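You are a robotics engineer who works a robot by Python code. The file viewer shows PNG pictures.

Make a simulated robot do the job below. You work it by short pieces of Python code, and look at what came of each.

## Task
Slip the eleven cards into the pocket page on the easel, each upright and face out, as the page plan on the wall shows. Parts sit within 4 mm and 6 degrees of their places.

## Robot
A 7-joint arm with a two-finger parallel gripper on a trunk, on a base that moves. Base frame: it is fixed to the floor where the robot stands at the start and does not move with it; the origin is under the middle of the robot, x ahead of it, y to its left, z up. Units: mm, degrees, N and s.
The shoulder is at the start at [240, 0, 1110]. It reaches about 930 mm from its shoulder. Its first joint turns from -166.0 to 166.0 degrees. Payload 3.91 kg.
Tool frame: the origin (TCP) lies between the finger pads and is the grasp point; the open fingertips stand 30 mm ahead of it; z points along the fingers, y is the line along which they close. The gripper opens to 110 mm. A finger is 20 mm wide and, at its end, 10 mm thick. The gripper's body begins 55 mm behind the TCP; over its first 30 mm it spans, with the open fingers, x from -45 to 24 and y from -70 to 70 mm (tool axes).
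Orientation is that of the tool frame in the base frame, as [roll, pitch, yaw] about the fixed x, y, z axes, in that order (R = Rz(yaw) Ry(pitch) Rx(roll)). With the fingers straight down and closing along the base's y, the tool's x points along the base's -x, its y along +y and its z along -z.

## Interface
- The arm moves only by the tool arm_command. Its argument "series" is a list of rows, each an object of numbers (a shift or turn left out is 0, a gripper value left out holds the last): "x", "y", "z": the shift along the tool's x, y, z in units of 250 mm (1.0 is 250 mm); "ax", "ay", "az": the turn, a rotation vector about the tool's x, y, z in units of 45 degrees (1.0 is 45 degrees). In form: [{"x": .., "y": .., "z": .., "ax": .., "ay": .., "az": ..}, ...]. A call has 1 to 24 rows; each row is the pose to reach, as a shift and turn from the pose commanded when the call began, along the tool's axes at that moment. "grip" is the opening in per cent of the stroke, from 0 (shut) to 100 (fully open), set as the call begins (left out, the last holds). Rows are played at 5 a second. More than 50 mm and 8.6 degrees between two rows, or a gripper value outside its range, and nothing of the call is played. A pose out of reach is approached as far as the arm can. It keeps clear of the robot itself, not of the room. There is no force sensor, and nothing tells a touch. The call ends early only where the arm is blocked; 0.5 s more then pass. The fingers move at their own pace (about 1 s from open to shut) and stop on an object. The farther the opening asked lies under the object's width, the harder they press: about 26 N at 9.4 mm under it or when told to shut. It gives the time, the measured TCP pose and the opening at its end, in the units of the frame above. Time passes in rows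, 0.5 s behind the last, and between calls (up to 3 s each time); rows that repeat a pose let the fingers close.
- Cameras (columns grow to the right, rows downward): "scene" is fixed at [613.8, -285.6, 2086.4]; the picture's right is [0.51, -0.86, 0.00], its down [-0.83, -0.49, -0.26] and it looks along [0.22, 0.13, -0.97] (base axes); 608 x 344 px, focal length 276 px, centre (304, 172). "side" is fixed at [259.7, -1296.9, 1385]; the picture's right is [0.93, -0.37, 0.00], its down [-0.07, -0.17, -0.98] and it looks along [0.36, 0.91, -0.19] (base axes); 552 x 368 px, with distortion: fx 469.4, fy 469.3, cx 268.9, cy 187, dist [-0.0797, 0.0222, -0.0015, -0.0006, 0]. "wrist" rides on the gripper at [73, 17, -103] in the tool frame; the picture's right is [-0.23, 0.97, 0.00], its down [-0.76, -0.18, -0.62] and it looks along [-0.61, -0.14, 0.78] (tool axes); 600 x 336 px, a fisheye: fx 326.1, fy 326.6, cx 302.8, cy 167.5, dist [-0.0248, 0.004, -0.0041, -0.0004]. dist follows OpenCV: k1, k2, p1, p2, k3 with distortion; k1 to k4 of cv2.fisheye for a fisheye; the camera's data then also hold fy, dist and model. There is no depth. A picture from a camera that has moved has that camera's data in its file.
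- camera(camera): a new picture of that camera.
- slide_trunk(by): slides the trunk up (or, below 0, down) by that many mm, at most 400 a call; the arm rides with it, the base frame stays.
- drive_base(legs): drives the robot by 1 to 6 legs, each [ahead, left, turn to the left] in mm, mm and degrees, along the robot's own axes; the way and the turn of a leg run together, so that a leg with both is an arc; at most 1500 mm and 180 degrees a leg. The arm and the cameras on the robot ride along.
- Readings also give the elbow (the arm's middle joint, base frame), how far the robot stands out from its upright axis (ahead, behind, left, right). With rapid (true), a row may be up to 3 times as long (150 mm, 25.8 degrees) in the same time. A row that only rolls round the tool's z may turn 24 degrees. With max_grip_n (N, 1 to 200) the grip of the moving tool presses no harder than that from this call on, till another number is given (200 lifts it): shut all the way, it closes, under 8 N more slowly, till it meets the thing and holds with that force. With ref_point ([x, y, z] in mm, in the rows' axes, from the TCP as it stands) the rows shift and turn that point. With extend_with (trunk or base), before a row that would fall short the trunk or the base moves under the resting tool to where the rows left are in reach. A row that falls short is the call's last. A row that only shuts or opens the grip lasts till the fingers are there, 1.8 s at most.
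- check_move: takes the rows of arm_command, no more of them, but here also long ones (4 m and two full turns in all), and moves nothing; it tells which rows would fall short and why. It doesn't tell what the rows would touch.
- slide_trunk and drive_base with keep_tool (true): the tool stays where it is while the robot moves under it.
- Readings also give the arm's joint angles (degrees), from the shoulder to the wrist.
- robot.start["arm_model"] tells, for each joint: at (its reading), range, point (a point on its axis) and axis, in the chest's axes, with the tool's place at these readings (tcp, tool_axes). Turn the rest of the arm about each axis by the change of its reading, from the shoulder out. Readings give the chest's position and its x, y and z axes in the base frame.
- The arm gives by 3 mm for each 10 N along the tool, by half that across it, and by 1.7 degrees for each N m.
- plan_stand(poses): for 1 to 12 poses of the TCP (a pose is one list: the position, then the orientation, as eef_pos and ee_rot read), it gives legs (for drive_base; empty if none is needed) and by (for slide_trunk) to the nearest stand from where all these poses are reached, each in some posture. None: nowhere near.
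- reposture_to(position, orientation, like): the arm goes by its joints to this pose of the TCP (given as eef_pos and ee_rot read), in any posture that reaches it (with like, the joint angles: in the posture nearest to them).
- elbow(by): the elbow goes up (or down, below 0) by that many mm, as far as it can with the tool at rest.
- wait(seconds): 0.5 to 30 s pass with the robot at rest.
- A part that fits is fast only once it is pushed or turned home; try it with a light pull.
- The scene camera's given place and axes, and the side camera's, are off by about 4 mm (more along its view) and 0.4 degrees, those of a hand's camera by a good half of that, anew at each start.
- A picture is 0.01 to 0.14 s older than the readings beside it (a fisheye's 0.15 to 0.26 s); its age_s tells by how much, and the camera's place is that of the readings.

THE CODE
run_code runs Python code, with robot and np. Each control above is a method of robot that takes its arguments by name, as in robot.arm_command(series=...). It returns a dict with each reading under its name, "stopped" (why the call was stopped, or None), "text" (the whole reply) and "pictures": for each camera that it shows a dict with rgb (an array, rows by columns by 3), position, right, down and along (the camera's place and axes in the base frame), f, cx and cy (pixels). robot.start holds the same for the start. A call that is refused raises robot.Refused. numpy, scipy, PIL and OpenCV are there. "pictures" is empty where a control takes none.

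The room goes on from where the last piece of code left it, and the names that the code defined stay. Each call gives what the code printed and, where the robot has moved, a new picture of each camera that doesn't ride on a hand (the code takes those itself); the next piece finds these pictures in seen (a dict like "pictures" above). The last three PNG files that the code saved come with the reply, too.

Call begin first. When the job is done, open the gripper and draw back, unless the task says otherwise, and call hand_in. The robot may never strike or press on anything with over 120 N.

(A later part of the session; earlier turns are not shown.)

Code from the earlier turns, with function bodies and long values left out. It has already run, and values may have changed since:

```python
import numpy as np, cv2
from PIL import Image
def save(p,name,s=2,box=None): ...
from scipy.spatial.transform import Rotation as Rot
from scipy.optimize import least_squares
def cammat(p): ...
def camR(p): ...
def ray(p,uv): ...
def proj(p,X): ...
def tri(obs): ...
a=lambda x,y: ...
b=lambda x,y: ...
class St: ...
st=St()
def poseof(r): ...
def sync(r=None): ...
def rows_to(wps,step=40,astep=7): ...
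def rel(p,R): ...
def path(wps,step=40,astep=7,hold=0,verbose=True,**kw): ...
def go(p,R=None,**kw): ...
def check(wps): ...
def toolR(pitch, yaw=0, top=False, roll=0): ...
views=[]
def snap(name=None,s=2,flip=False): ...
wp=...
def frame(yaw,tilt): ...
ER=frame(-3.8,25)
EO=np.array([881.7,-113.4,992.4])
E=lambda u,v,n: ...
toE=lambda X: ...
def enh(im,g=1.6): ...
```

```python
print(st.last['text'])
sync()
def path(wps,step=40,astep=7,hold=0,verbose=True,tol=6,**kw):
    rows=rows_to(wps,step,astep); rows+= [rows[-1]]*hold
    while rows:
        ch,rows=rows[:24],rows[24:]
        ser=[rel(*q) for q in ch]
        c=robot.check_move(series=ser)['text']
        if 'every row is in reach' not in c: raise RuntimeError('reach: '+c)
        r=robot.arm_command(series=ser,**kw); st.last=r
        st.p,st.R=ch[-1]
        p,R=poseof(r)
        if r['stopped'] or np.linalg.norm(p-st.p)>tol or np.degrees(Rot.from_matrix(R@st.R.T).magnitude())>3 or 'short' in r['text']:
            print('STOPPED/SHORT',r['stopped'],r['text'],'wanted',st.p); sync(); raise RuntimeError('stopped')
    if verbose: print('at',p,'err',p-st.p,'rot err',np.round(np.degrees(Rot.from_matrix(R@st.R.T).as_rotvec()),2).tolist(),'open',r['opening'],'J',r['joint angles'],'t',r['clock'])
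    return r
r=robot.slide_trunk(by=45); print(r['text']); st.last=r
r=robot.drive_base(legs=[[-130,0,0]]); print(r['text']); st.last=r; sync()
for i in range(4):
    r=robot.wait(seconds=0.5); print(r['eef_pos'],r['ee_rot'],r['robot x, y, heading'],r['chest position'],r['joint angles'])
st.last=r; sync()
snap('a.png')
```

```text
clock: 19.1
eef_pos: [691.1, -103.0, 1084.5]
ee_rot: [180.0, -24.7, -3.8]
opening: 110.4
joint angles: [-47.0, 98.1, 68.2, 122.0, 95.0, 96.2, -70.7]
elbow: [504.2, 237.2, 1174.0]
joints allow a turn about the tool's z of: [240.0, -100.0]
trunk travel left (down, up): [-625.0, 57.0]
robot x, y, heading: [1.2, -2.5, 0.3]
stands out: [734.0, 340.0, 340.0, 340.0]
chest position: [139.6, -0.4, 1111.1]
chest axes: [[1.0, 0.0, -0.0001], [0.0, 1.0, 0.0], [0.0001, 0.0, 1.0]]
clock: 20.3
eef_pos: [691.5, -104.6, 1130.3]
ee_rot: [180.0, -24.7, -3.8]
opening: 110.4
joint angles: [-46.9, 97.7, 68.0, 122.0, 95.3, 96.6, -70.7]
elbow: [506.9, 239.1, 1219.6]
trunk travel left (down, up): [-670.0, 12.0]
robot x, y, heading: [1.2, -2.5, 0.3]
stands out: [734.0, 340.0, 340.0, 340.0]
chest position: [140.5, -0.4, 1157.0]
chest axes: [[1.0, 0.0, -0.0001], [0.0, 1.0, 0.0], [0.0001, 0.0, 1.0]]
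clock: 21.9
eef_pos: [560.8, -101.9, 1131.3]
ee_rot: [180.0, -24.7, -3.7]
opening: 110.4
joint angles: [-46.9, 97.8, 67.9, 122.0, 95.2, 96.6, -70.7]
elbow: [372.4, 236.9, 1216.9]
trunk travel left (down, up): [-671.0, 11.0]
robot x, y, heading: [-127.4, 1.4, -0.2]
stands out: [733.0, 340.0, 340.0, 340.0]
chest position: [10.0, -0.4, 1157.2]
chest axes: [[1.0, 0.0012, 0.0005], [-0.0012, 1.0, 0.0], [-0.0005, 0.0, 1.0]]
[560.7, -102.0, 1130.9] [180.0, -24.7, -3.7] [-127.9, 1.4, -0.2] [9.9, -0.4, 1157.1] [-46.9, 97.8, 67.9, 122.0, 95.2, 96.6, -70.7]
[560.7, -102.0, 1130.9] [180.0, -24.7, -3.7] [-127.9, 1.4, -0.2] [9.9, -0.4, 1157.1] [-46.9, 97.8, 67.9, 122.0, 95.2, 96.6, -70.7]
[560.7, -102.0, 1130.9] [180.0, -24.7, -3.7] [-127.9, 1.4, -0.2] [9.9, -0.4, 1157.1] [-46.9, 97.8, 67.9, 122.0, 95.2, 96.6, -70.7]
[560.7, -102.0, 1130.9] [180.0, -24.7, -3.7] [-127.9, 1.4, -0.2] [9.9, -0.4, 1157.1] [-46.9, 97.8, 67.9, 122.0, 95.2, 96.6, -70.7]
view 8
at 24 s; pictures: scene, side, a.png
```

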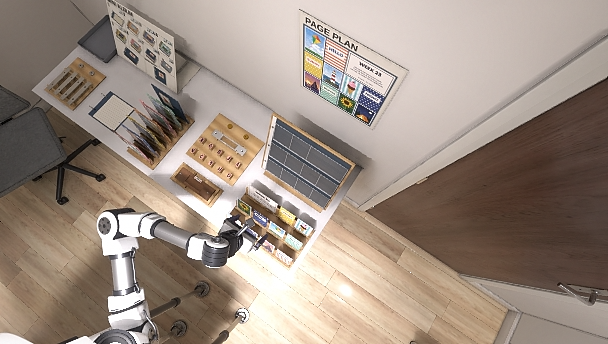

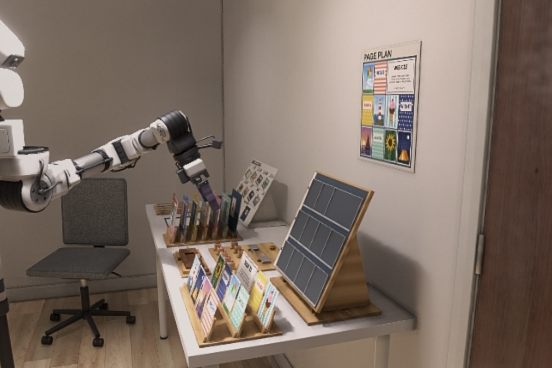

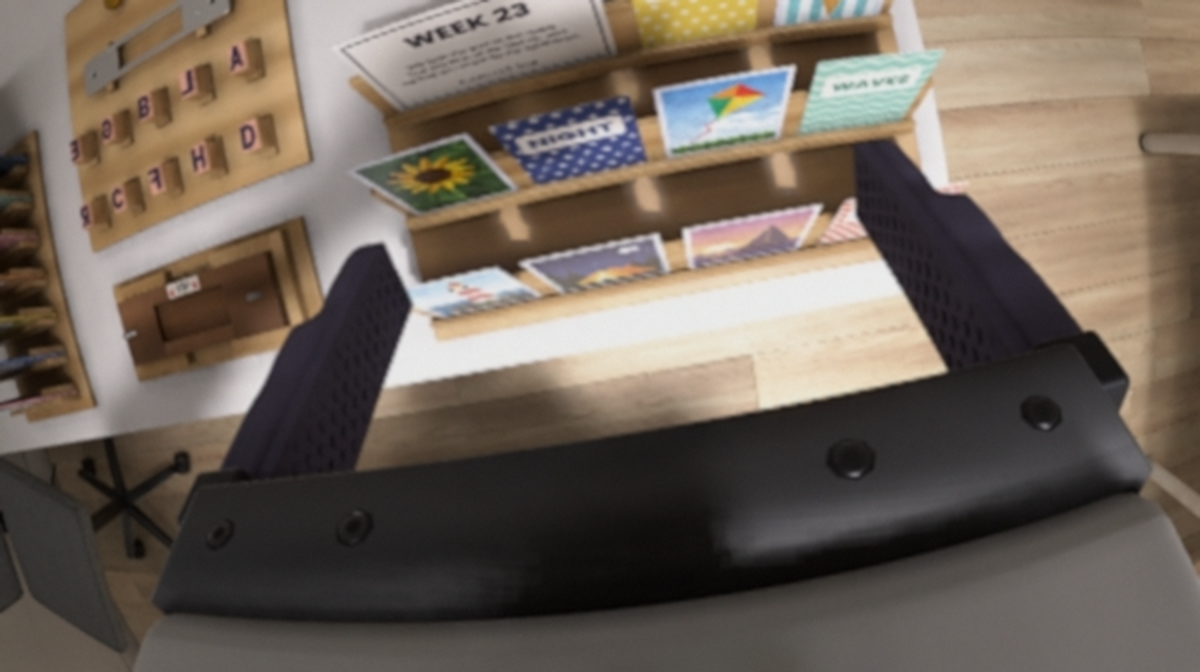

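```python
def view(p,R,name=None):
    try:
        go(p,R,hold=3); return snap(name)
    except RuntimeError as e:
        print('skip',e)
        if 'stopped' in str(e): raise
view([520,-100,1010],toolR(42,-4,True),'a.png')
view([530,10,985],toolR(42,-6,True),'b.png')
view([530,-190,985],toolR(42,0,True),'c.png')
view([590,-200,1000],toolR(32,-4,True))
view([590,-90,1000],toolR(32,-4,True))
view([600,10,1000],toolR(32,-4,True))
```

```text
at [ 519.5 -100.2 1009.5] err [-0.5 -0.2 -0.5] rot err [0.15, 0.19, -0.05] open 110.4 J [-54.1, 89.6, 92.0, 146.7, 139.8, 88.3, -89.4] t 25.4
view 9
skip reach: would fall short: row 1, 2, 3, 4, 5 (row 1: joint 4 at its end (1 is at the shoulder); short by 38.0 mm and 1.0 degrees; another posture of the arm reaches the last pose; with extend_with the robot looks for a place from which the rows are in reach)
at [ 528.9 -189.9  983.7] err [-1.1  0.1 -1.3] rot err [-0.0, -0.0, -0.1] open 110.4 J [-32.8, 89.8, 96.9, 137.0, 141.7, 97.4, -103.1] t 26.8
view 10
at [ 587.7 -200.1  999.4] err [-2.3 -0.1 -0.6] rot err [0.11, 0.09, -0.13] open 110.4 J [-33.4, 91.7, 99.4, 131.2, 152.7, 88.9, -98.9] t 27.9
view 11
at [591.4 -90.1 998.8] err [ 1.4 -0.1 -1.2] rot err [0.06, 0.1, -0.22] open 110.4 J [-54.0, 94.1, 101.4, 138.5, 155.1, 76.4, -94.0] t 29.4
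view 12
at [600.9   8.8 998.9] err [ 0.9 -1.2 -1.1] rot err [0.06, 0.1, -0.22] open 110.4 J [-71.4, 97.7, 101.6, 138.4, 154.1, 59.8, -87.2] t 30.8
view 13
at 31 s; pictures: scene, side, a.png, c.png
```

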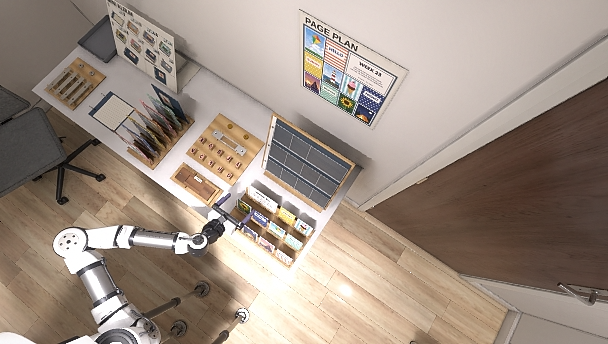

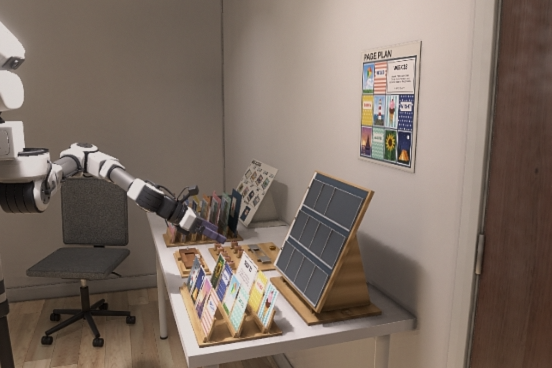

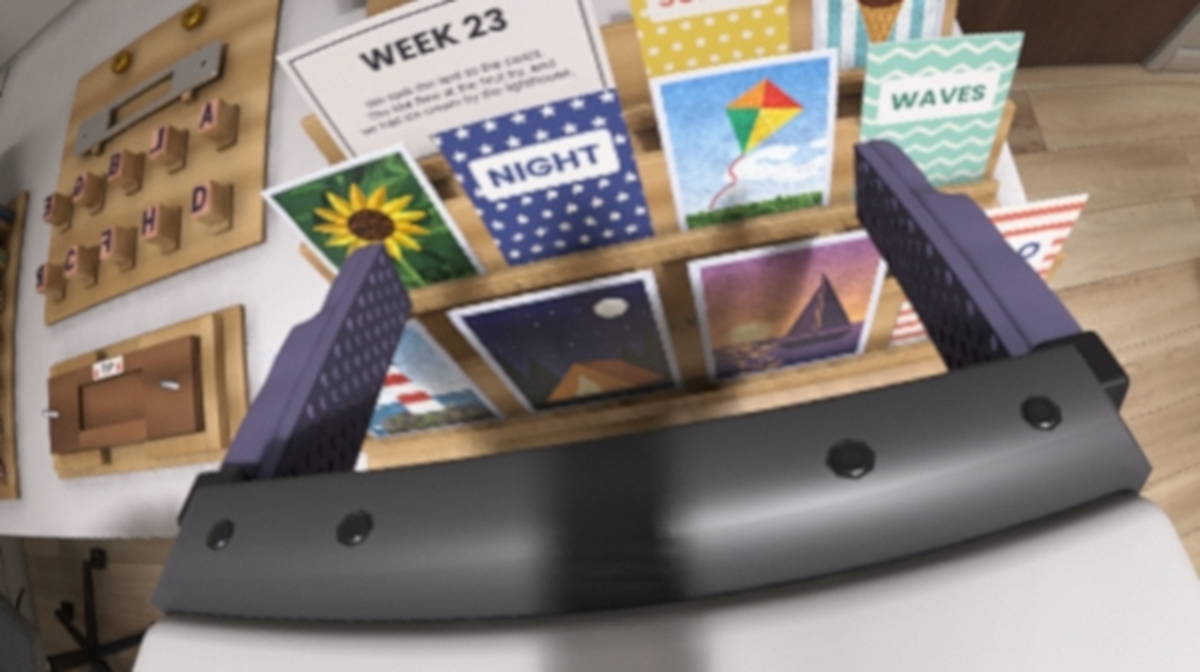

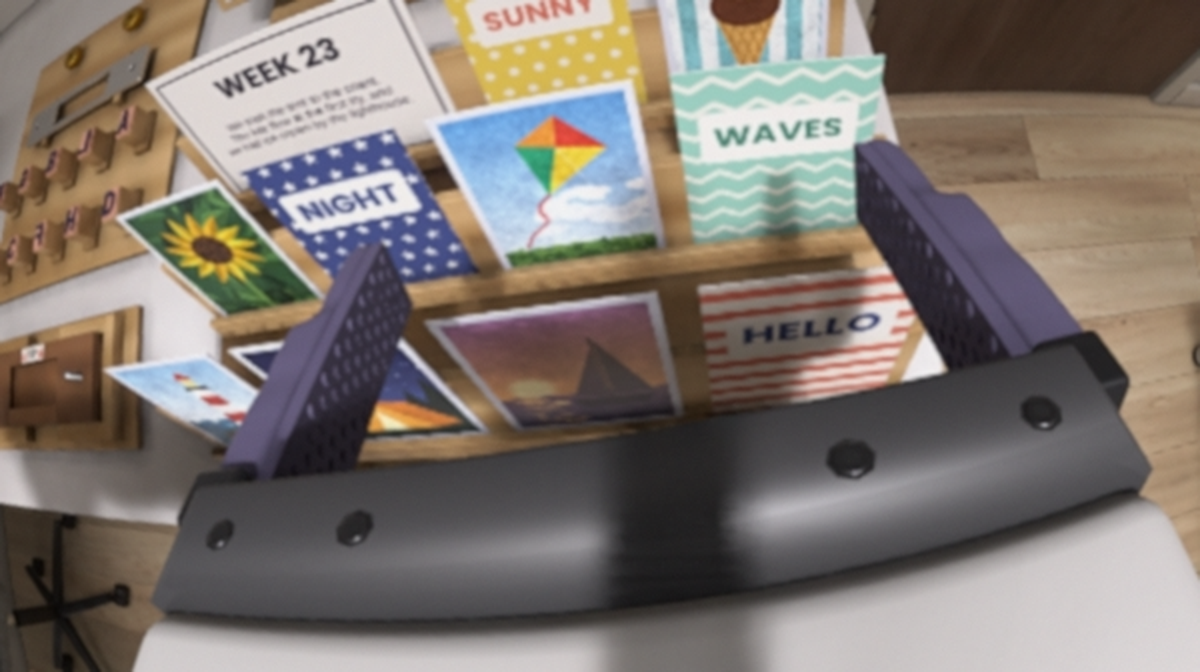

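```python
go([650,-60,1060],toolR(30,-4,True),verbose=False)
view(E(0,40,200),toolR(18,-4,True),'a.png')
view(E(-90,60,130),toolR(25,-25,True))
view(E(-40,-30,110),toolR(30,-4,True))
view(E(60,-30,110),toolR(30,-4,True))
view(E(90,70,130),toolR(25,8,True),'b.png')
view(E(0,60,160),toolR(35,-15,True,roll=45))
view(E(0,60,160),toolR(35,-25,True,roll=90),'c.png')
view(E(0,60,160),toolR(50,-4,True,roll=135))
view(E(0,60,160),toolR(50,-4,True,roll=179))
go(E(0,60,160),toolR(35,-4,True,roll=90),verbose=False)
go(E(0,60,160),toolR(35,-4,True,roll=0),verbose=False)
view(E(0,60,160),toolR(30,5,True,roll=-45))
view(E(-20,150,100),toolR(36,-4,True))
```

```text
at [ 716.4 -104.3 1112.3] err [-1.3 -1.8 -0.9] rot err [-0.18, 0.11, -0.17] open 110.4 J [-47.5, 100.7, 92.5, 119.7, 155.3, 66.0, -90.4] t 33.0
view 14
at [ 796.8  -18.2 1101.5] err [ 1.4 -0.7 -0.2] rot err [0.0, 0.11, -0.09] open 110.4 J [-54.0, 112.2, 104.4, 98.4, 122.3, 15.2, -57.8] t 34.5
view 15
at [ 772.7  -67.2 1011.6] err [ 0.5 -1.2 -0.1] rot err [-0.16, -0.19, -0.16] open 110.4 J [-45.8, 94.9, 98.8, 105.9, 148.0, 55.2, -81.0] t 36.0
view 16
at [ 766.9 -164.8 1013.2] err [1.3 1.  1.5] rot err [-0.16, -0.19, -0.16] open 110.4 J [-33.1, 92.0, 98.4, 102.5, 150.8, 64.1, -85.2] t 37.3
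view 17
at [ 787.  -197.1 1109.5] err [-0.7  0.3 -1.3] rot err [-0.1, 0.09, -0.28] open 110.4 J [-22.8, 98.3, 92.4, 93.9, 146.8, 78.2, -87.8] t 39.3
view 18
at [ 762.5 -105.5 1114.5] err [ 0.2 -0.   0.1] rot err [-0.15, -0.22, -0.11] open 110.4 J [-45.3, 108.0, 93.8, 104.0, 121.9, 46.7, -19.9] t 41.8
view 19
at [ 761.  -106.3 1114.1] err [-1.3 -0.8 -0.3] rot err [-0.09, 0.04, 0.0] open 110.4 J [-47.5, 108.8, 95.0, 102.2, 112.0, 36.4, 39.7] t 44.1
view 20
at [ 764.  -105.9 1114.5] err [ 1.7 -0.4  0.1] rot err [-0.07, 0.28, -0.16] open 110.4 J [-37.8, 108.7, 91.3, 94.1, 105.1, 64.4, 74.9] t 46.0
view 21
at [ 763.7 -105.4 1114.1] err [ 1.4  0.1 -0.3] rot err [-0.19, 0.2, -0.27] open 110.4 J [-37.8, 109.5, 92.0, 93.9, 104.3, 63.4, 118.9] t 48.1
view 22
at [ 763.4 -105.6 1114.7] err [ 1.1 -0.1  0.3] rot err [-0.1, 0.18, -0.23] open 110.4 J [-33.9, 75.3, 69.2, 104.7, 154.8, 86.7, -105.4] t 56.3
view 23
at [ 856.   -94.1 1169.4] err [ 0.2 -2.5 -1.2] rot err [-0.12, -0.09, 0.04] open 110.4 J [-30.3, 91.7, 72.1, 79.0, 129.5, 68.2, -46.0] t 58.6
view 24
at 59 s; pictures: scene, side, a.png, b.png, c.png
```

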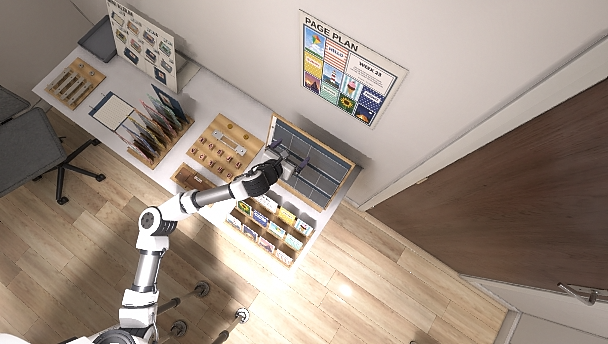

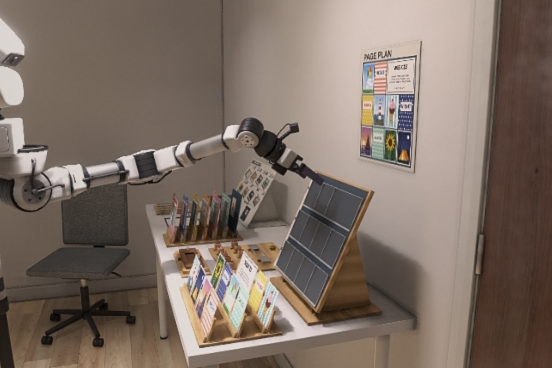

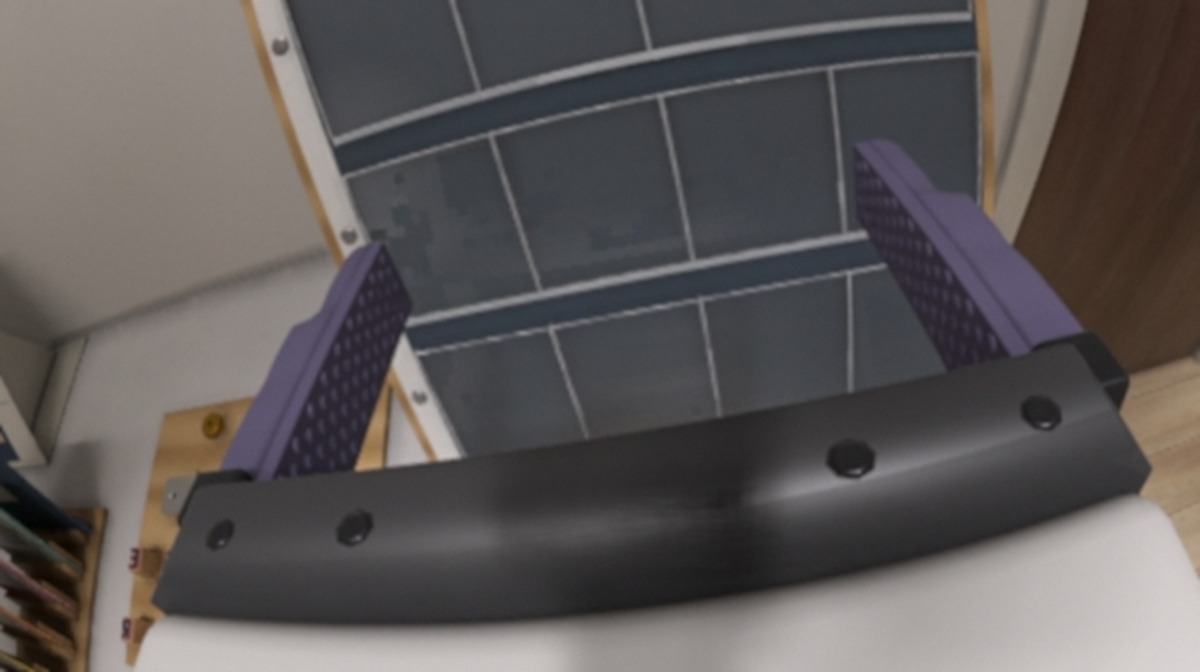

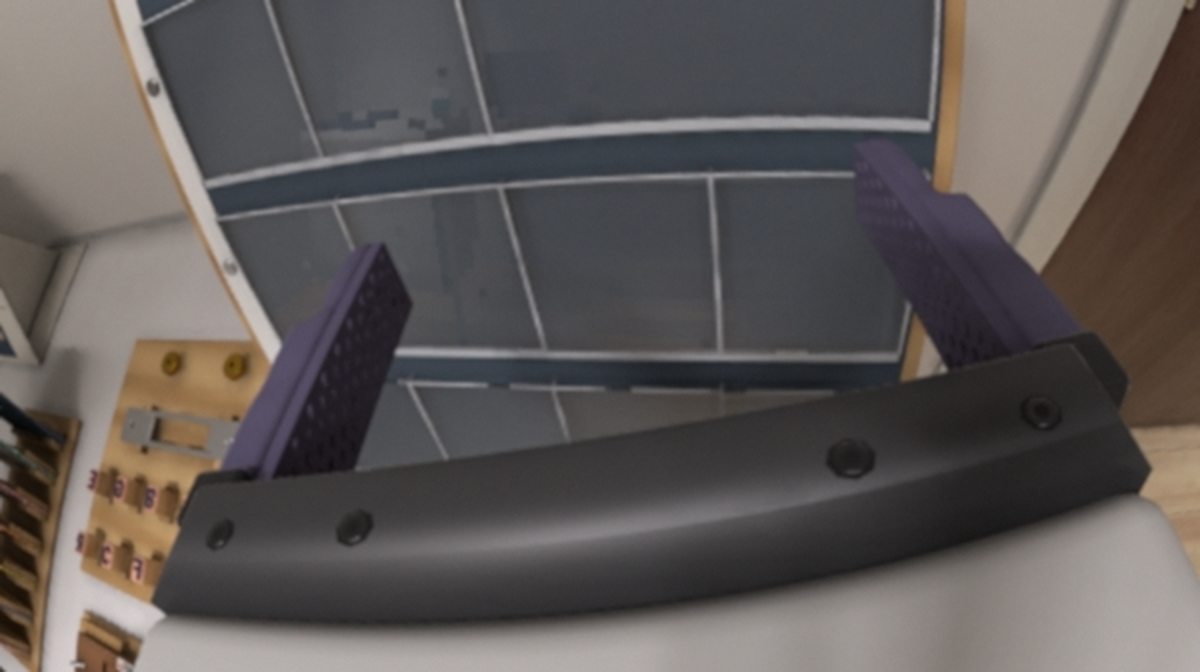

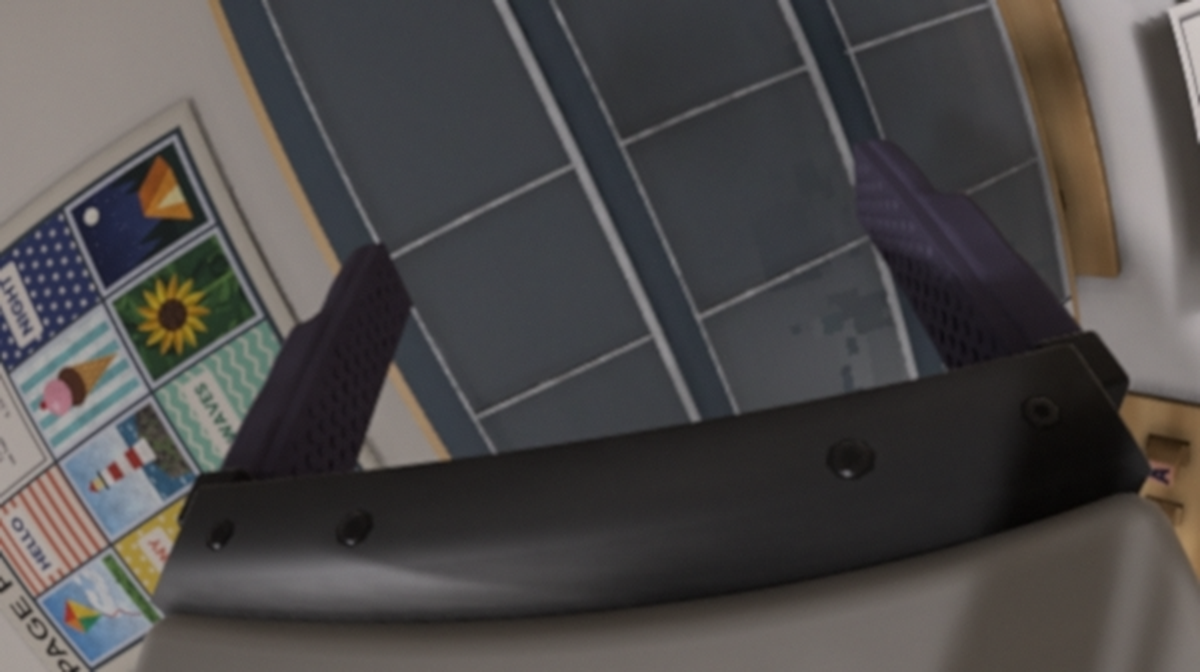

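```python
from PIL import ImageDraw
def rect(p,O,R,ur,vr,n=0,s=3,grid=20):
    us=np.arange(ur[0],ur[1],1/s);vs=np.arange(vr[1],vr[0],-1/s)
    U,V=np.meshgrid(us,vs);X=O+np.stack([U,V,0*U+n],-1).reshape(-1,3)@R.T
    uv=proj(p,X).reshape(*U.shape,2).astype(np.float32)
    im=cv2.remap(p['rgb'],uv[...,0],uv[...,1],cv2.INTER_CUBIC)
    if grid:
        I=Image.fromarray(im);d=ImageDraw.Draw(I)
        for u in np.arange(np.ceil(ur[0]/grid)*grid,ur[1],grid):
            x=(u-ur[0])*s; d.line([x,0,x,8],fill='red'); d.text((x+2,8),'%d'%u,fill='red')
            for v in np.arange(np.ceil(vr[0]/grid)*grid,vr[1],grid):
                y=(vr[1]-v)*s; d.ellipse([x-1,y-1,x+1,y+1],fill='red')
        for v in np.arange(np.ceil(vr[0]/grid)*grid,vr[1],grid):
            y=(vr[1]-v)*s; d.line([0,y,8,y],fill='red'); d.text((10,y-5),'%d'%v,fill='red')
        im=np.array(I)
    return im
for i,nm in [(0,'a.png'),(2,'b.png'),(20,'c.png')]:
    Image.fromarray(rect(views[i],EO,ER,(-200,200),(-200,200),s=2.5)).save(nm)
p=views[14]
print(p['tR'].T@(p['position']-p['tp']), np.round(camR(p)@p['tR'],4).tolist())
p=views[20]
print(p['tR'].T@(p['position']-p['tp']), np.round(camR(p)@p['tR'],4).tolist())
```

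```text
[  72.3   17.8 -102.8] [[-0.2293, 0.9733, 0.0002], [-0.7603, -0.179, -0.6244], [-0.6078, -0.1432, 0.7811]]
[  72.5   16.6 -101.1] [[-0.2283, 0.9736, 0.0028], [-0.7611, -0.1767, -0.6241], [-0.6071, -0.1447, 0.7813]]
at 59 s; pictures: a.png, b.png, c.png
```

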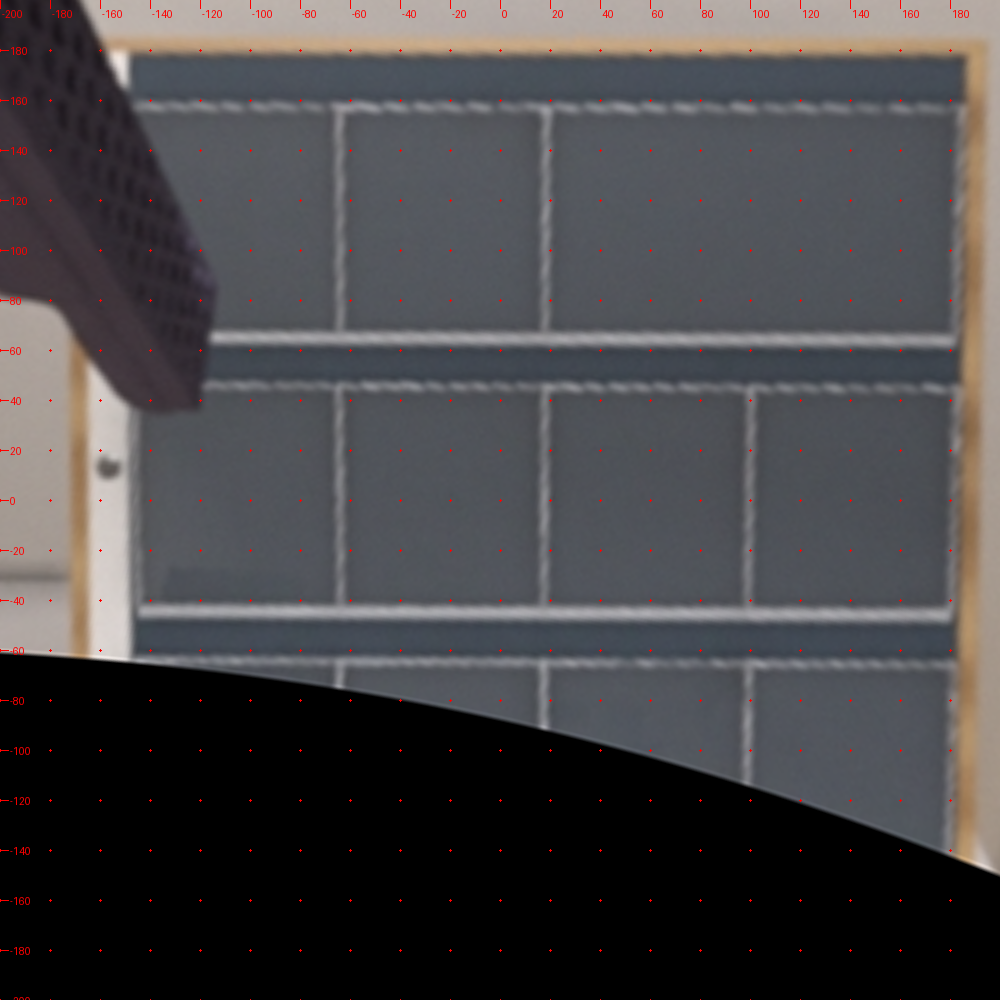

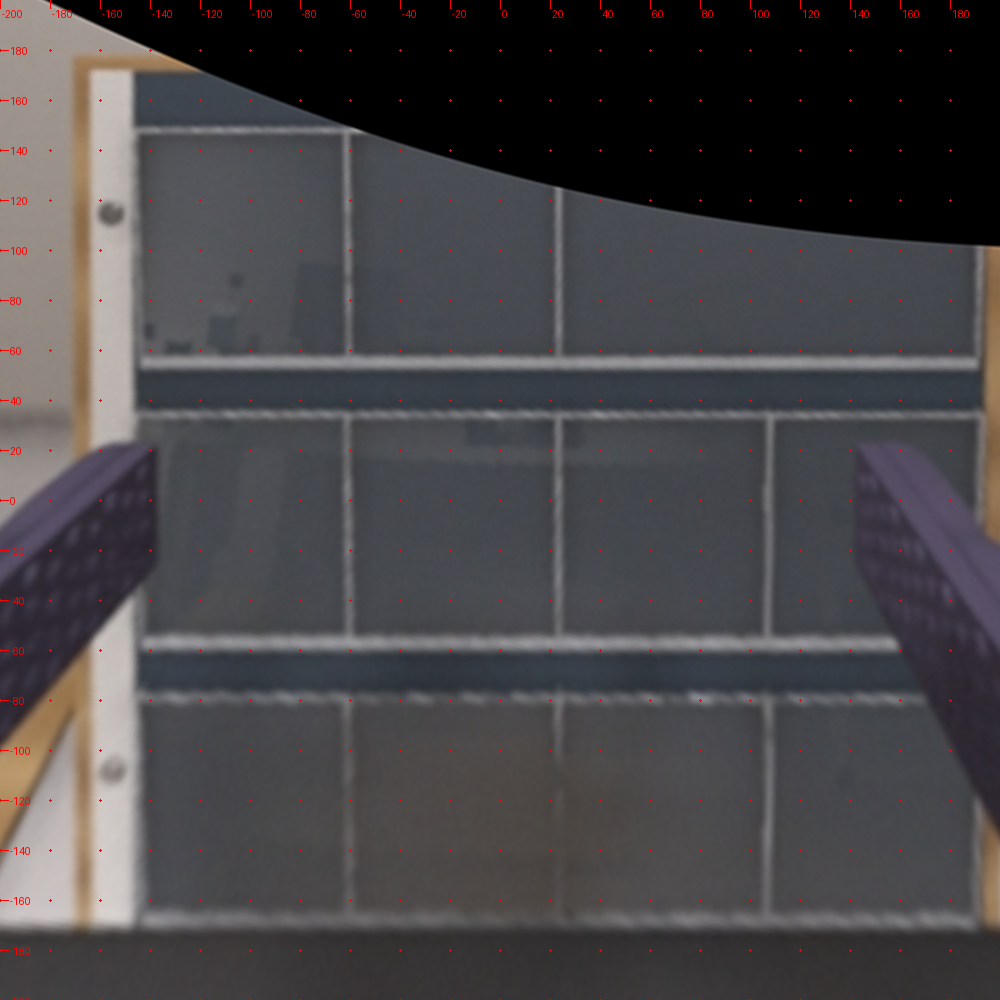

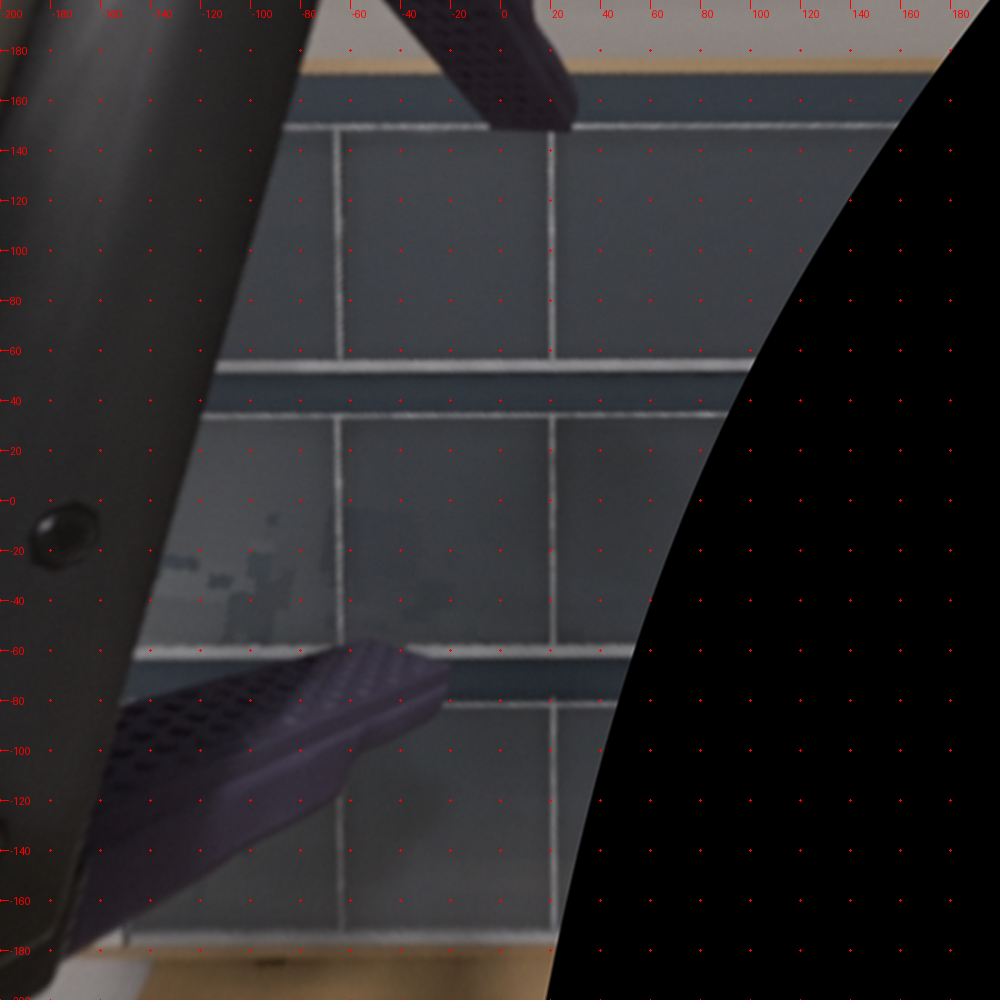

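```python
from scipy.ndimage import map_coordinates, gaussian_filter1d
from scipy.sparse import lil_matrix
# nominal hand-eye
HR0=Rot.from_matrix(np.array([camR(p)@p['tR'] for p in views[2:]])).mean().as_matrix()
Ht0=np.mean([p['tR'].T@(p['position']-p['tp']) for p in views[2:]],0)
print(Ht0,np.round(HR0,4).tolist(), np.std([p['tR'].T@(p['position']-p['tp']) for p in views[2:]],0))
# gripper mask (open)
def polymask(extra=True):
    m=np.ones((336,600),np.uint8)
    P=lambda l:(np.array(l)/2).astype(np.int32)
    cv2.fillPoly(m,[P([(120,672),(150,600),(190,472),(460,455),(700,420),(945,372),(1100,330),(1160,460),(1200,560),(1200,672)])],0)
    if extra:
        cv2.fillPoly(m,[P([(215,475),(290,322),(320,312),(355,243),(386,240),(414,300),(356,475)])],0)
        cv2.fillPoly(m,[P([(853,142),(895,138),(940,190),(972,195),(1085,335),(945,375),(855,222)])],0)
    m=cv2.erode(m,np.ones((9,9),np.uint8)); m[:4]=0;m[:,:4]=0;m[:,-4:]=0
    return m
MOPEN=polymask()
def withpose(p,tp,tR,Ht,HR):
    q=dict(p);C=HR@tR.T; q['position']=tp+tR@Ht; q['right'],q['down'],q['along']=C; return q
def toolfromcam(p):
    tR=camR(p).T@HR0; return p['position']-tR@Ht0,tR
G=dict(P=84.,Q=113.,D=92.,hm=4.,hs=4.,hb=2.,hb2=2.,T=136.,L=-168.)
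PO=E(21,35,0);PR=ER.copy()
def pagelines(G):
    P,Q,D=G['P'],G['Q'],G['D'];L=[]
    for j in (1,0,-1):
        for k in (-1,0,1):
            if j==1 and k==1: continue
            L.append(('ridge',[k*P,j*Q,G['hs']],[k*P,j*Q-D,G['hb']],.12,.88,7))
        for k in (-2,-1,0,1):
            L.append(('ridge',[k*P,j*Q,G['hm']],[k*P+P,j*Q,G['hm']],.12,.88,6))
            if j>-1: L.append(('wide',[k*P,j*Q-D,G['hb2']],[k*P+P,j*Q-D,G['hb2']],.12,.88,5))
    L.append(('edge',[-2*P,G['T'],0],[2*P,G['T'],0],.04,.96,20))
    return L
def detect(p,A,B,kind,t0,t1,N,rng,mask,gray=None):
    if gray is None: gray=p['rgb'].astype(float).mean(2)
    out=[]
    for t in np.linspace(t0,t1,N):
        X=A+(B-A)*t
        if (X-p['position'])@p['along']<10: continue
        c=proj(p,X);d=proj(p,X+(B-A)*.01)-c;d/=np.linalg.norm(d);nn=np.array([-d[1],d[0]])
        s=np.arange(-rng-3,rng+3.01,.25)
        pts=c+s[:,None,None]*nn+np.arange(-3,3.1,1)[None,:,None]*d
        if pts.min()<0 or pts[...,0].max()>599 or pts[...,1].max()>335: continue
        if not mask[pts[...,1].astype(int),pts[...,0].astype(int)].all(): continue
        pr=map_coordinates(gray,[pts[...,1],pts[...,0]],order=1).mean(1)
        if kind=='ridge': f=-gaussian_filter1d(pr,4.5,order=2,mode='nearest')*16;th=1.5
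        elif kind=='wide': f=-gaussian_filter1d(pr,9,order=2,mode='nearest')*16;th=1.5
        else: f=np.abs(gaussian_filter1d(pr,3,order=1,mode='nearest'))*4;th=5
        i=np.argmax(f[12:-12])+12
        if f[i]<th or i==12 or i==len(f)-13: continue
        den=f[i-1]-2*f[i]+f[i+1]; o=s[i]+.25*(.5*(f[i-1]-f[i+1])/den if den else 0)
        out.append(c+o*nn)
    return out
def lineres(p,d,A,B):
    n=np.cross(A-p['position'],B-p['position']);n/=np.linalg.norm(n,axis=-1,keepdims=True)
    return (d*n).sum(-1)*326
def camrays(p,uv): return np.atleast_2d(ray(p,uv))@camR(p).T
Ht,HR=Ht0.copy(),HR0.copy()
use=[2,3,4,5,14,15,16,17,18,19,20,21,22,23,24]
def prior(p):
    a,b=toolfromcam(p)
    return (a+p['tp'])/2,Rot.from_matrix([b,p['tR']]).mean().as_matrix()
vp={i:prior(views[i]) for i in use}
def bundle(rng,free=True):
    global Ht,HR,PO,PR,G
    Ls=pagelines(G);obs={}
    for i in use:
        q=withpose(views[i],*vp[i],Ht,HR);ids=[];uv=[]
        for li,(k,A,B,t0,t1,N) in enumerate(Ls):
            o=detect(q,PO+PR@A,PO+PR@B,k,t0,t1,N,rng,MOPEN);uv+=o;ids+=[li]*len(o)
        obs[i]=(np.array(ids),camrays(q,uv),np.array(uv))
    keys=[k for k in G if k!='L'];pri={i:prior(views[i]) for i in use}
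    def unpack(x):
        g=dict(G);g.update({k:G[k]+x[12+j] for j,k in enumerate(keys)});o=12+len(keys)
        return Ht0+x[:3],Rot.from_rotvec(x[3:6]/57.3).as_matrix()@HR0,PO+x[6:9],Rot.from_rotvec(x[9:12]/57.3).as_matrix()@PR,g,{i:(pri[i][0]+x[o+6*j:o+6*j+3],Rot.from_rotvec(x[o+6*j+3:o+6*j+6]/57.3).as_matrix()@pri[i][1]) for j,i in enumerate(use)}
    def f(x,split=False):
        ht,hr,po,pr,g,v=unpack(x);L=pagelines(g);A=po+np.array([l[1] for l in L])@pr.T;B=po+np.array([l[2] for l in L])@pr.T;R=[]
        for i in use:
            q=withpose(views[i],*v[i],ht,hr);ids,c,_=obs[i]
            R.append(lineres(q,c@camR(q),A[ids],B[ids]))
        if split: return R
        R=np.concatenate(R)/.4; R=np.sign(R)*np.sqrt(2*np.log1p(R**2/2))
        return np.r_[R,x[:3]/2.5,x[3:6]/.3,(x[12+len(keys):].reshape(-1,6)/[.7,.7,.7,.12,.12,.12]).ravel()]
    s=least_squares(f,np.zeros(12+len(keys)+6*len(use)),max_nfev=30)
    RR=f(s.x,True);sd=np.sqrt(np.diag(np.linalg.inv(s.jac.T@s.jac)))
    Ht,HR,PO,PR,G,v=unpack(s.x);vp.update(v)
    print('rms',[(i,len(r),round(float(np.median(abs(r)))*1.48,2)) for i,r in zip(use,RR)])
    print('HE',np.round(s.x[:6],2).tolist(),'sd',np.round(sd[:12+len(keys)],2).tolist());print({k:round(float(x),2) for k,x in G.items()})
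    print('PO',PO,'yaw',np.degrees(np.arctan2(PR[0,0],-PR[1,0])),'tilt',np.degrees(np.arcsin(PR[2,2])),'roll',np.degrees(PR[2,0]))
    return obs
obs=bundle(7);obs=bundle(4);obs=bundle(2.5)
for i in use:
    p=views[i];print(i,'est-read',vp[i][0]-p['tp'],'est-cam',vp[i][0]-toolfromcam(p)[0],'est-cmd',vp[i][0]-p['cp'],'rot est-read',np.round(Rot.from_matrix(vp[i][1]@p['tR'].T).as_rotvec(degrees=True),2).tolist(),'est-cmd',np.round(Rot.from_matrix(vp[i][1]@p['cR'].T).as_rotvec(degrees=True),2).tolist())
```

```text
[  72.8   17.3 -102.9] [[-0.2275, 0.9738, -0.0], [-0.7614, -0.1779, -0.6233], [-0.607, -0.1418, 0.782]] [1.1 0.6 0.8]
rms [(2, 126, 0.11), (3, 62, 0.06), (4, 99, 3.27), (5, 80, 0.49), (14, 107, 0.05), (15, 54, 0.1), (16, 51, 0.04), (17, 64, 0.04), (18, 93, 0.08), (19, 110, 0.06), (20, 81, 0.1), (21, 89, 0.04), (22, 69, 0.03), (23, 105, 0.08), (24, 44, 0.11)]
HE [-3.16, -3.65, 6.82, 0.12, -0.05, -0.08] sd [0.49, 0.35, 1.23, 0.07, 0.08, 0.1, 0.68, 0.26, 0.58, 0.09, 0.07, 0.09, 0.26, 0.34, 0.28, 0.32, 0.52, 0.55, 0.34, 0.42]
{'P': 80.19, 'Q': 108.77, 'D': 89.96, 'hm': 6.56, 'hs': 8.7, 'hb': 5.42, 'hb2': 3.46, 'T': 131.47, 'L': -168.0}
PO [ 893.9 -134.1 1027. ] yaw -3.90545536408337 tilt 24.95608027524618 roll 0.034745558388168875
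rms [(2, 128, 0.1), (3, 61, 0.09), (4, 92, 0.18), (5, 70, 0.17), (14, 108, 0.05), (15, 85, 0.06), (16, 64, 0.06), (17, 71, 0.07), (18, 96, 0.09), (19, 114, 0.07), (20, 82, 0.09), (21, 91, 0.05), (22, 68, 0.04), (23, 106, 0.09), (24, 82, 0.11)]
HE [-3.41, -3.76, 6.38, 0.1, -0.05, -0.1] sd [0.49, 0.34, 1.23, 0.06, 0.07, 0.1, 0.71, 0.26, 0.59, 0.08, 0.07, 0.09, 0.25, 0.33, 0.27, 0.22, 0.43, 0.41, 0.24, 0.4]
{'P': 80.29, 'Q': 108.11, 'D': 89.43, 'hm': 6.28, 'hs': 6.69, 'hb': 3.23, 'hb2': 3.2, 'T': 130.62, 'L': -168.0}
PO [ 892.2 -134.  1028.2] yaw -3.9224580162176643 tilt 25.00105880494458 roll 0.020858376152540988
rms [(2, 132, 0.08), (3, 64, 0.1), (4, 133, 0.13), (5, 61, 0.23), (14, 110, 0.05), (15, 88, 0.07), (16, 63, 0.08), (17, 75, 0.08), (18, 98, 0.09), (19, 116, 0.07), (20, 83, 0.1), (21, 94, 0.05), (22, 70, 0.04), (23, 107, 0.08), (24, 82, 0.1)]
HE [-3.19, -3.7, 5.71, 0.14, -0.04, -0.1] sd [0.48, 0.34, 1.2, 0.06, 0.07, 0.1, 0.67, 0.26, 0.57, 0.08, 0.07, 0.08, 0.25, 0.32, 0.27, 0.2, 0.38, 0.37, 0.21, 0.4]
{'P': 80.29, 'Q': 107.98, 'D': 89.35, 'hm': 6.13, 'hs': 6.17, 'hb': 2.82, 'hb2': 2.95, 'T': 130.42, 'L': -168.0}
PO [ 891.2 -133.9 1028.8] yaw -3.9111447657536353 tilt 24.995619411264606 roll 0.011342066705561364
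2 est-read [ 0.1 -0.1 -0.2] est-cam [-0.1  0.2  0.4] est-cmd [-0.4 -1.1 -0.4] rot est-read [-0.04, 0.07, -0.03] est-cmd [-0.02, -0.23, 0.16]
3 est-read [ 0.8  0.2 -1.8] est-cam [ 0.3 -0.6 -0.8] est-cmd [ 0.3 -0.2 -1.1] rot est-read [0.0, 0.01, -0.05] est-cmd [0.11, -0.2, 0.12]
4 est-read [1.7 0.  1.9] est-cam [ 1.8 -0.4  0.6] est-cmd [ 2.8 -0.8  1. ] rot est-read [-0.01, -0.04, 0.1] est-cmd [0.07, -0.04, 0.06]
5 est-read [-3.4 -0.2  0.7] est-cam [-4.2 -0.3  0.4] est-cmd [-2.9 -0.2  1.4] rot est-read [-0.07, 0.13, 0.0] est-cmd [-0.28, -0.05, -0.16]
14 est-read [-0.2  0.2 -0.4] est-cam [-0.   0.6  0.2] est-cmd [-1.5 -1.6 -1.2] rot est-read [0.01, 0.05, 0.08] est-cmd [-0.17, 0.17, -0.09]
15 est-read [-0.1  1.3  0. ] est-cam [ 0.5  0.4 -0.8] est-cmd [ 1.3  0.6 -0.2] rot est-read [0.08, -0.02, -0.13] est-cmd [0.09, 0.09, -0.22]
16 est-read [ 0.5 -0.1  0.4] est-cam [0.4 0.6 0.1] est-cmd [ 1.  -1.3  0.3] rot est-read [-0.04, 0.0, 0.15] est-cmd [-0.2, -0.19, -0.01]
17 est-read [ 0.2 -0.1 -0.2] est-cam [-0.4  0.4  0.3] est-cmd [1.5 0.9 1.3] rot est-read [-0.02, 0.03, 0.11] est-cmd [-0.18, -0.15, -0.05]
18 est-read [ 0.2 -0.8  0.4] est-cam [-0.9 -0.7 -0.3] est-cmd [-0.5 -0.5 -0.8] rot est-read [-0.06, 0.02, 0.03] est-cmd [-0.16, 0.11, -0.25]
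19 est-read [-0.4 -1.  -0. ] est-cam [-0.  -0.3  0.5] est-cmd [-0.2 -1.   0.1] rot est-read [-0.01, 0.08, 0.03] est-cmd [-0.16, -0.15, -0.08]
20 est-read [ 1.8  0.1 -0.7] est-cam [-0.2  0.7 -0.5] est-cmd [ 0.4 -0.8 -1. ] rot est-read [0.02, -0.19, -0.12] est-cmd [-0.07, -0.14, -0.12]
21 est-read [-1.3 -1.8 -0.9] est-cam [ 1.  -0.2  0.4] est-cmd [ 0.4 -2.2 -0.8] rot est-read [0.08, 0.04, -0.01] est-cmd [0.01, 0.32, -0.17]
22 est-read [-1.  -0.3 -0.9] est-cam [0.8 1.3 0.3] est-cmd [ 0.4 -0.2 -1.2] rot est-read [0.17, 0.01, -0.04] est-cmd [-0.02, 0.22, -0.31]
23 est-read [-0.5 -0.1 -0. ] est-cam [ 0.6  0.1 -0. ] est-cmd [ 0.6 -0.2  0.3] rot est-read [-0.0, 0.04, 0.18] est-cmd [-0.1, 0.22, -0.05]
24 est-read [0.6 0.6 1.3] est-cam [ 1.6  0.2 -0.2] est-cmd [ 0.7 -1.8  0.1] rot est-read [0.02, -0.11, -0.1] est-cmd [-0.1, -0.2, -0.07]
at 59 s; pictures: none, as the robot has not moved
```

```python
obs=bundle(2.5);obs=bundle(2.5)
def overlay(q,segs,name,s=3,box=None,g=1.3,pts=None):
    im=enh(q['rgb'],g);box=box or (0,0,im.shape[1],im.shape[0]);im=im[box[1]:box[3],box[0]:box[2]]
    I=Image.fromarray(im).resize((int(im.shape[1]*s),int(im.shape[0]*s)),Image.BICUBIC);d=ImageDraw.Draw(I)
    for sg in segs:
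        A,B=np.array(sg[0],float),np.array(sg[1],float);col=sg[2] if len(sg)>2 else 'red'
        uv=(proj(q,A+np.linspace(0,1,16)[:,None]*(B-A))-box[:2]+.5)*s-.5
        d.line([tuple(x) for x in uv],fill=col,width=1)
    if pts is not None:
        for x,y in (np.array(pts)-box[:2]+.5)*s-.5: d.ellipse([x-2,y-2,x+2,y+2],fill='lime')
    I.save(name)
def pagesegs(): return [(PO+PR@l[1],PO+PR@l[2]) for l in pagelines(G)]
def fingersegs(tp,tR,op):
    S=[]
    for sg in (-1,1):
        c=[[10,sg*op/2,-30],[10,sg*op/2,30],[-10,sg*op/2,30],[-10,sg*op/2,-30]]
        S+=[(tp+tR@c[i],tp+tR@c[i+1],'yellow') for i in range(3)]
        S.append((tp+tR@[10,sg*op/2,30],tp+tR@[10,sg*(op/2+10),30],'yellow'))
    return S
for i,nm in [(4,'a.png'),(5,'b.png')]:
    overlay(withpose(views[i],*vp[i],Ht,HR),pagesegs()+fingersegs(*vp[i],110),nm,3,(0,0,600,250),pts=obs[i][2])
for i in use: print(i,vp[i][0]-prior(views[i])[0])
```

```text
rms [(2, 132, 0.08), (3, 64, 0.1), (4, 146, 0.11), (5, 61, 0.25), (14, 110, 0.05), (15, 88, 0.07), (16, 63, 0.08), (17, 75, 0.08), (18, 97, 0.09), (19, 116, 0.07), (20, 83, 0.1), (21, 94, 0.05), (22, 70, 0.04), (23, 108, 0.08), (24, 82, 0.09)]
HE [-3.19, -3.7, 5.71, 0.14, -0.04, -0.1] sd [0.48, 0.34, 1.2, 0.06, 0.07, 0.1, 0.66, 0.26, 0.57, 0.08, 0.07, 0.08, 0.25, 0.32, 0.27, 0.14, 0.36, 0.34, 0.16, 0.4]
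{'P': 80.28, 'Q': 107.98, 'D': 89.35, 'hm': 6.17, 'hs': 6.25, 'hb': 2.9, 'hb2': 3.0, 'T': 130.44, 'L': -168.0}
PO [ 891.2 -133.9 1028.8] yaw -3.9125647238473387 tilt 24.99520512973112 roll 0.010997999502315113
rms [(2, 132, 0.08), (3, 64, 0.1), (4, 146, 0.11), (5, 61, 0.25), (14, 110, 0.05), (15, 88, 0.07), (16, 63, 0.08), (17, 75, 0.08), (18, 97, 0.09), (19, 116, 0.07), (20, 83, 0.1), (21, 94, 0.05), (22, 70, 0.04), (23, 108, 0.08), (24, 82, 0.09)]
HE [-3.19, -3.7, 5.71, 0.14, -0.04, -0.1] sd [0.48, 0.34, 1.2, 0.06, 0.07, 0.1, 0.66, 0.26, 0.57, 0.08, 0.07, 0.08, 0.25, 0.32, 0.27, 0.14, 0.36, 0.34, 0.16, 0.4]
{'P': 80.28, 'Q': 107.98, 'D': 89.35, 'hm': 6.18, 'hs': 6.25, 'hb': 2.9, 'hb2': 3.0, 'T': 130.44, 'L': -168.0}
PO [ 891.2 -133.9 1028.8] yaw -3.912666069163716 tilt 24.995188160671866 roll 0.010846431724203362
2 [0.  0.  0.1]
3 [ 0.5 -0.2 -1.3]
4 [ 1.8 -0.2  1.3]
5 [-3.8 -0.3  0.5]
14 [-0.1  0.4 -0.1]
15 [ 0.2  0.8 -0.4]
16 [0.4 0.3 0.2]
17 [-0.1  0.1  0. ]
18 [-0.4 -0.7  0.1]
19 [-0.2 -0.6  0.2]
20 [ 0.8  0.4 -0.6]
21 [-0.1 -1.  -0.3]
22 [-0.1  0.5 -0.3]
23 [ 0. -0. -0.]
24 [1.1 0.4 0.6]
at 59 s; pictures: a.png, b.png
```

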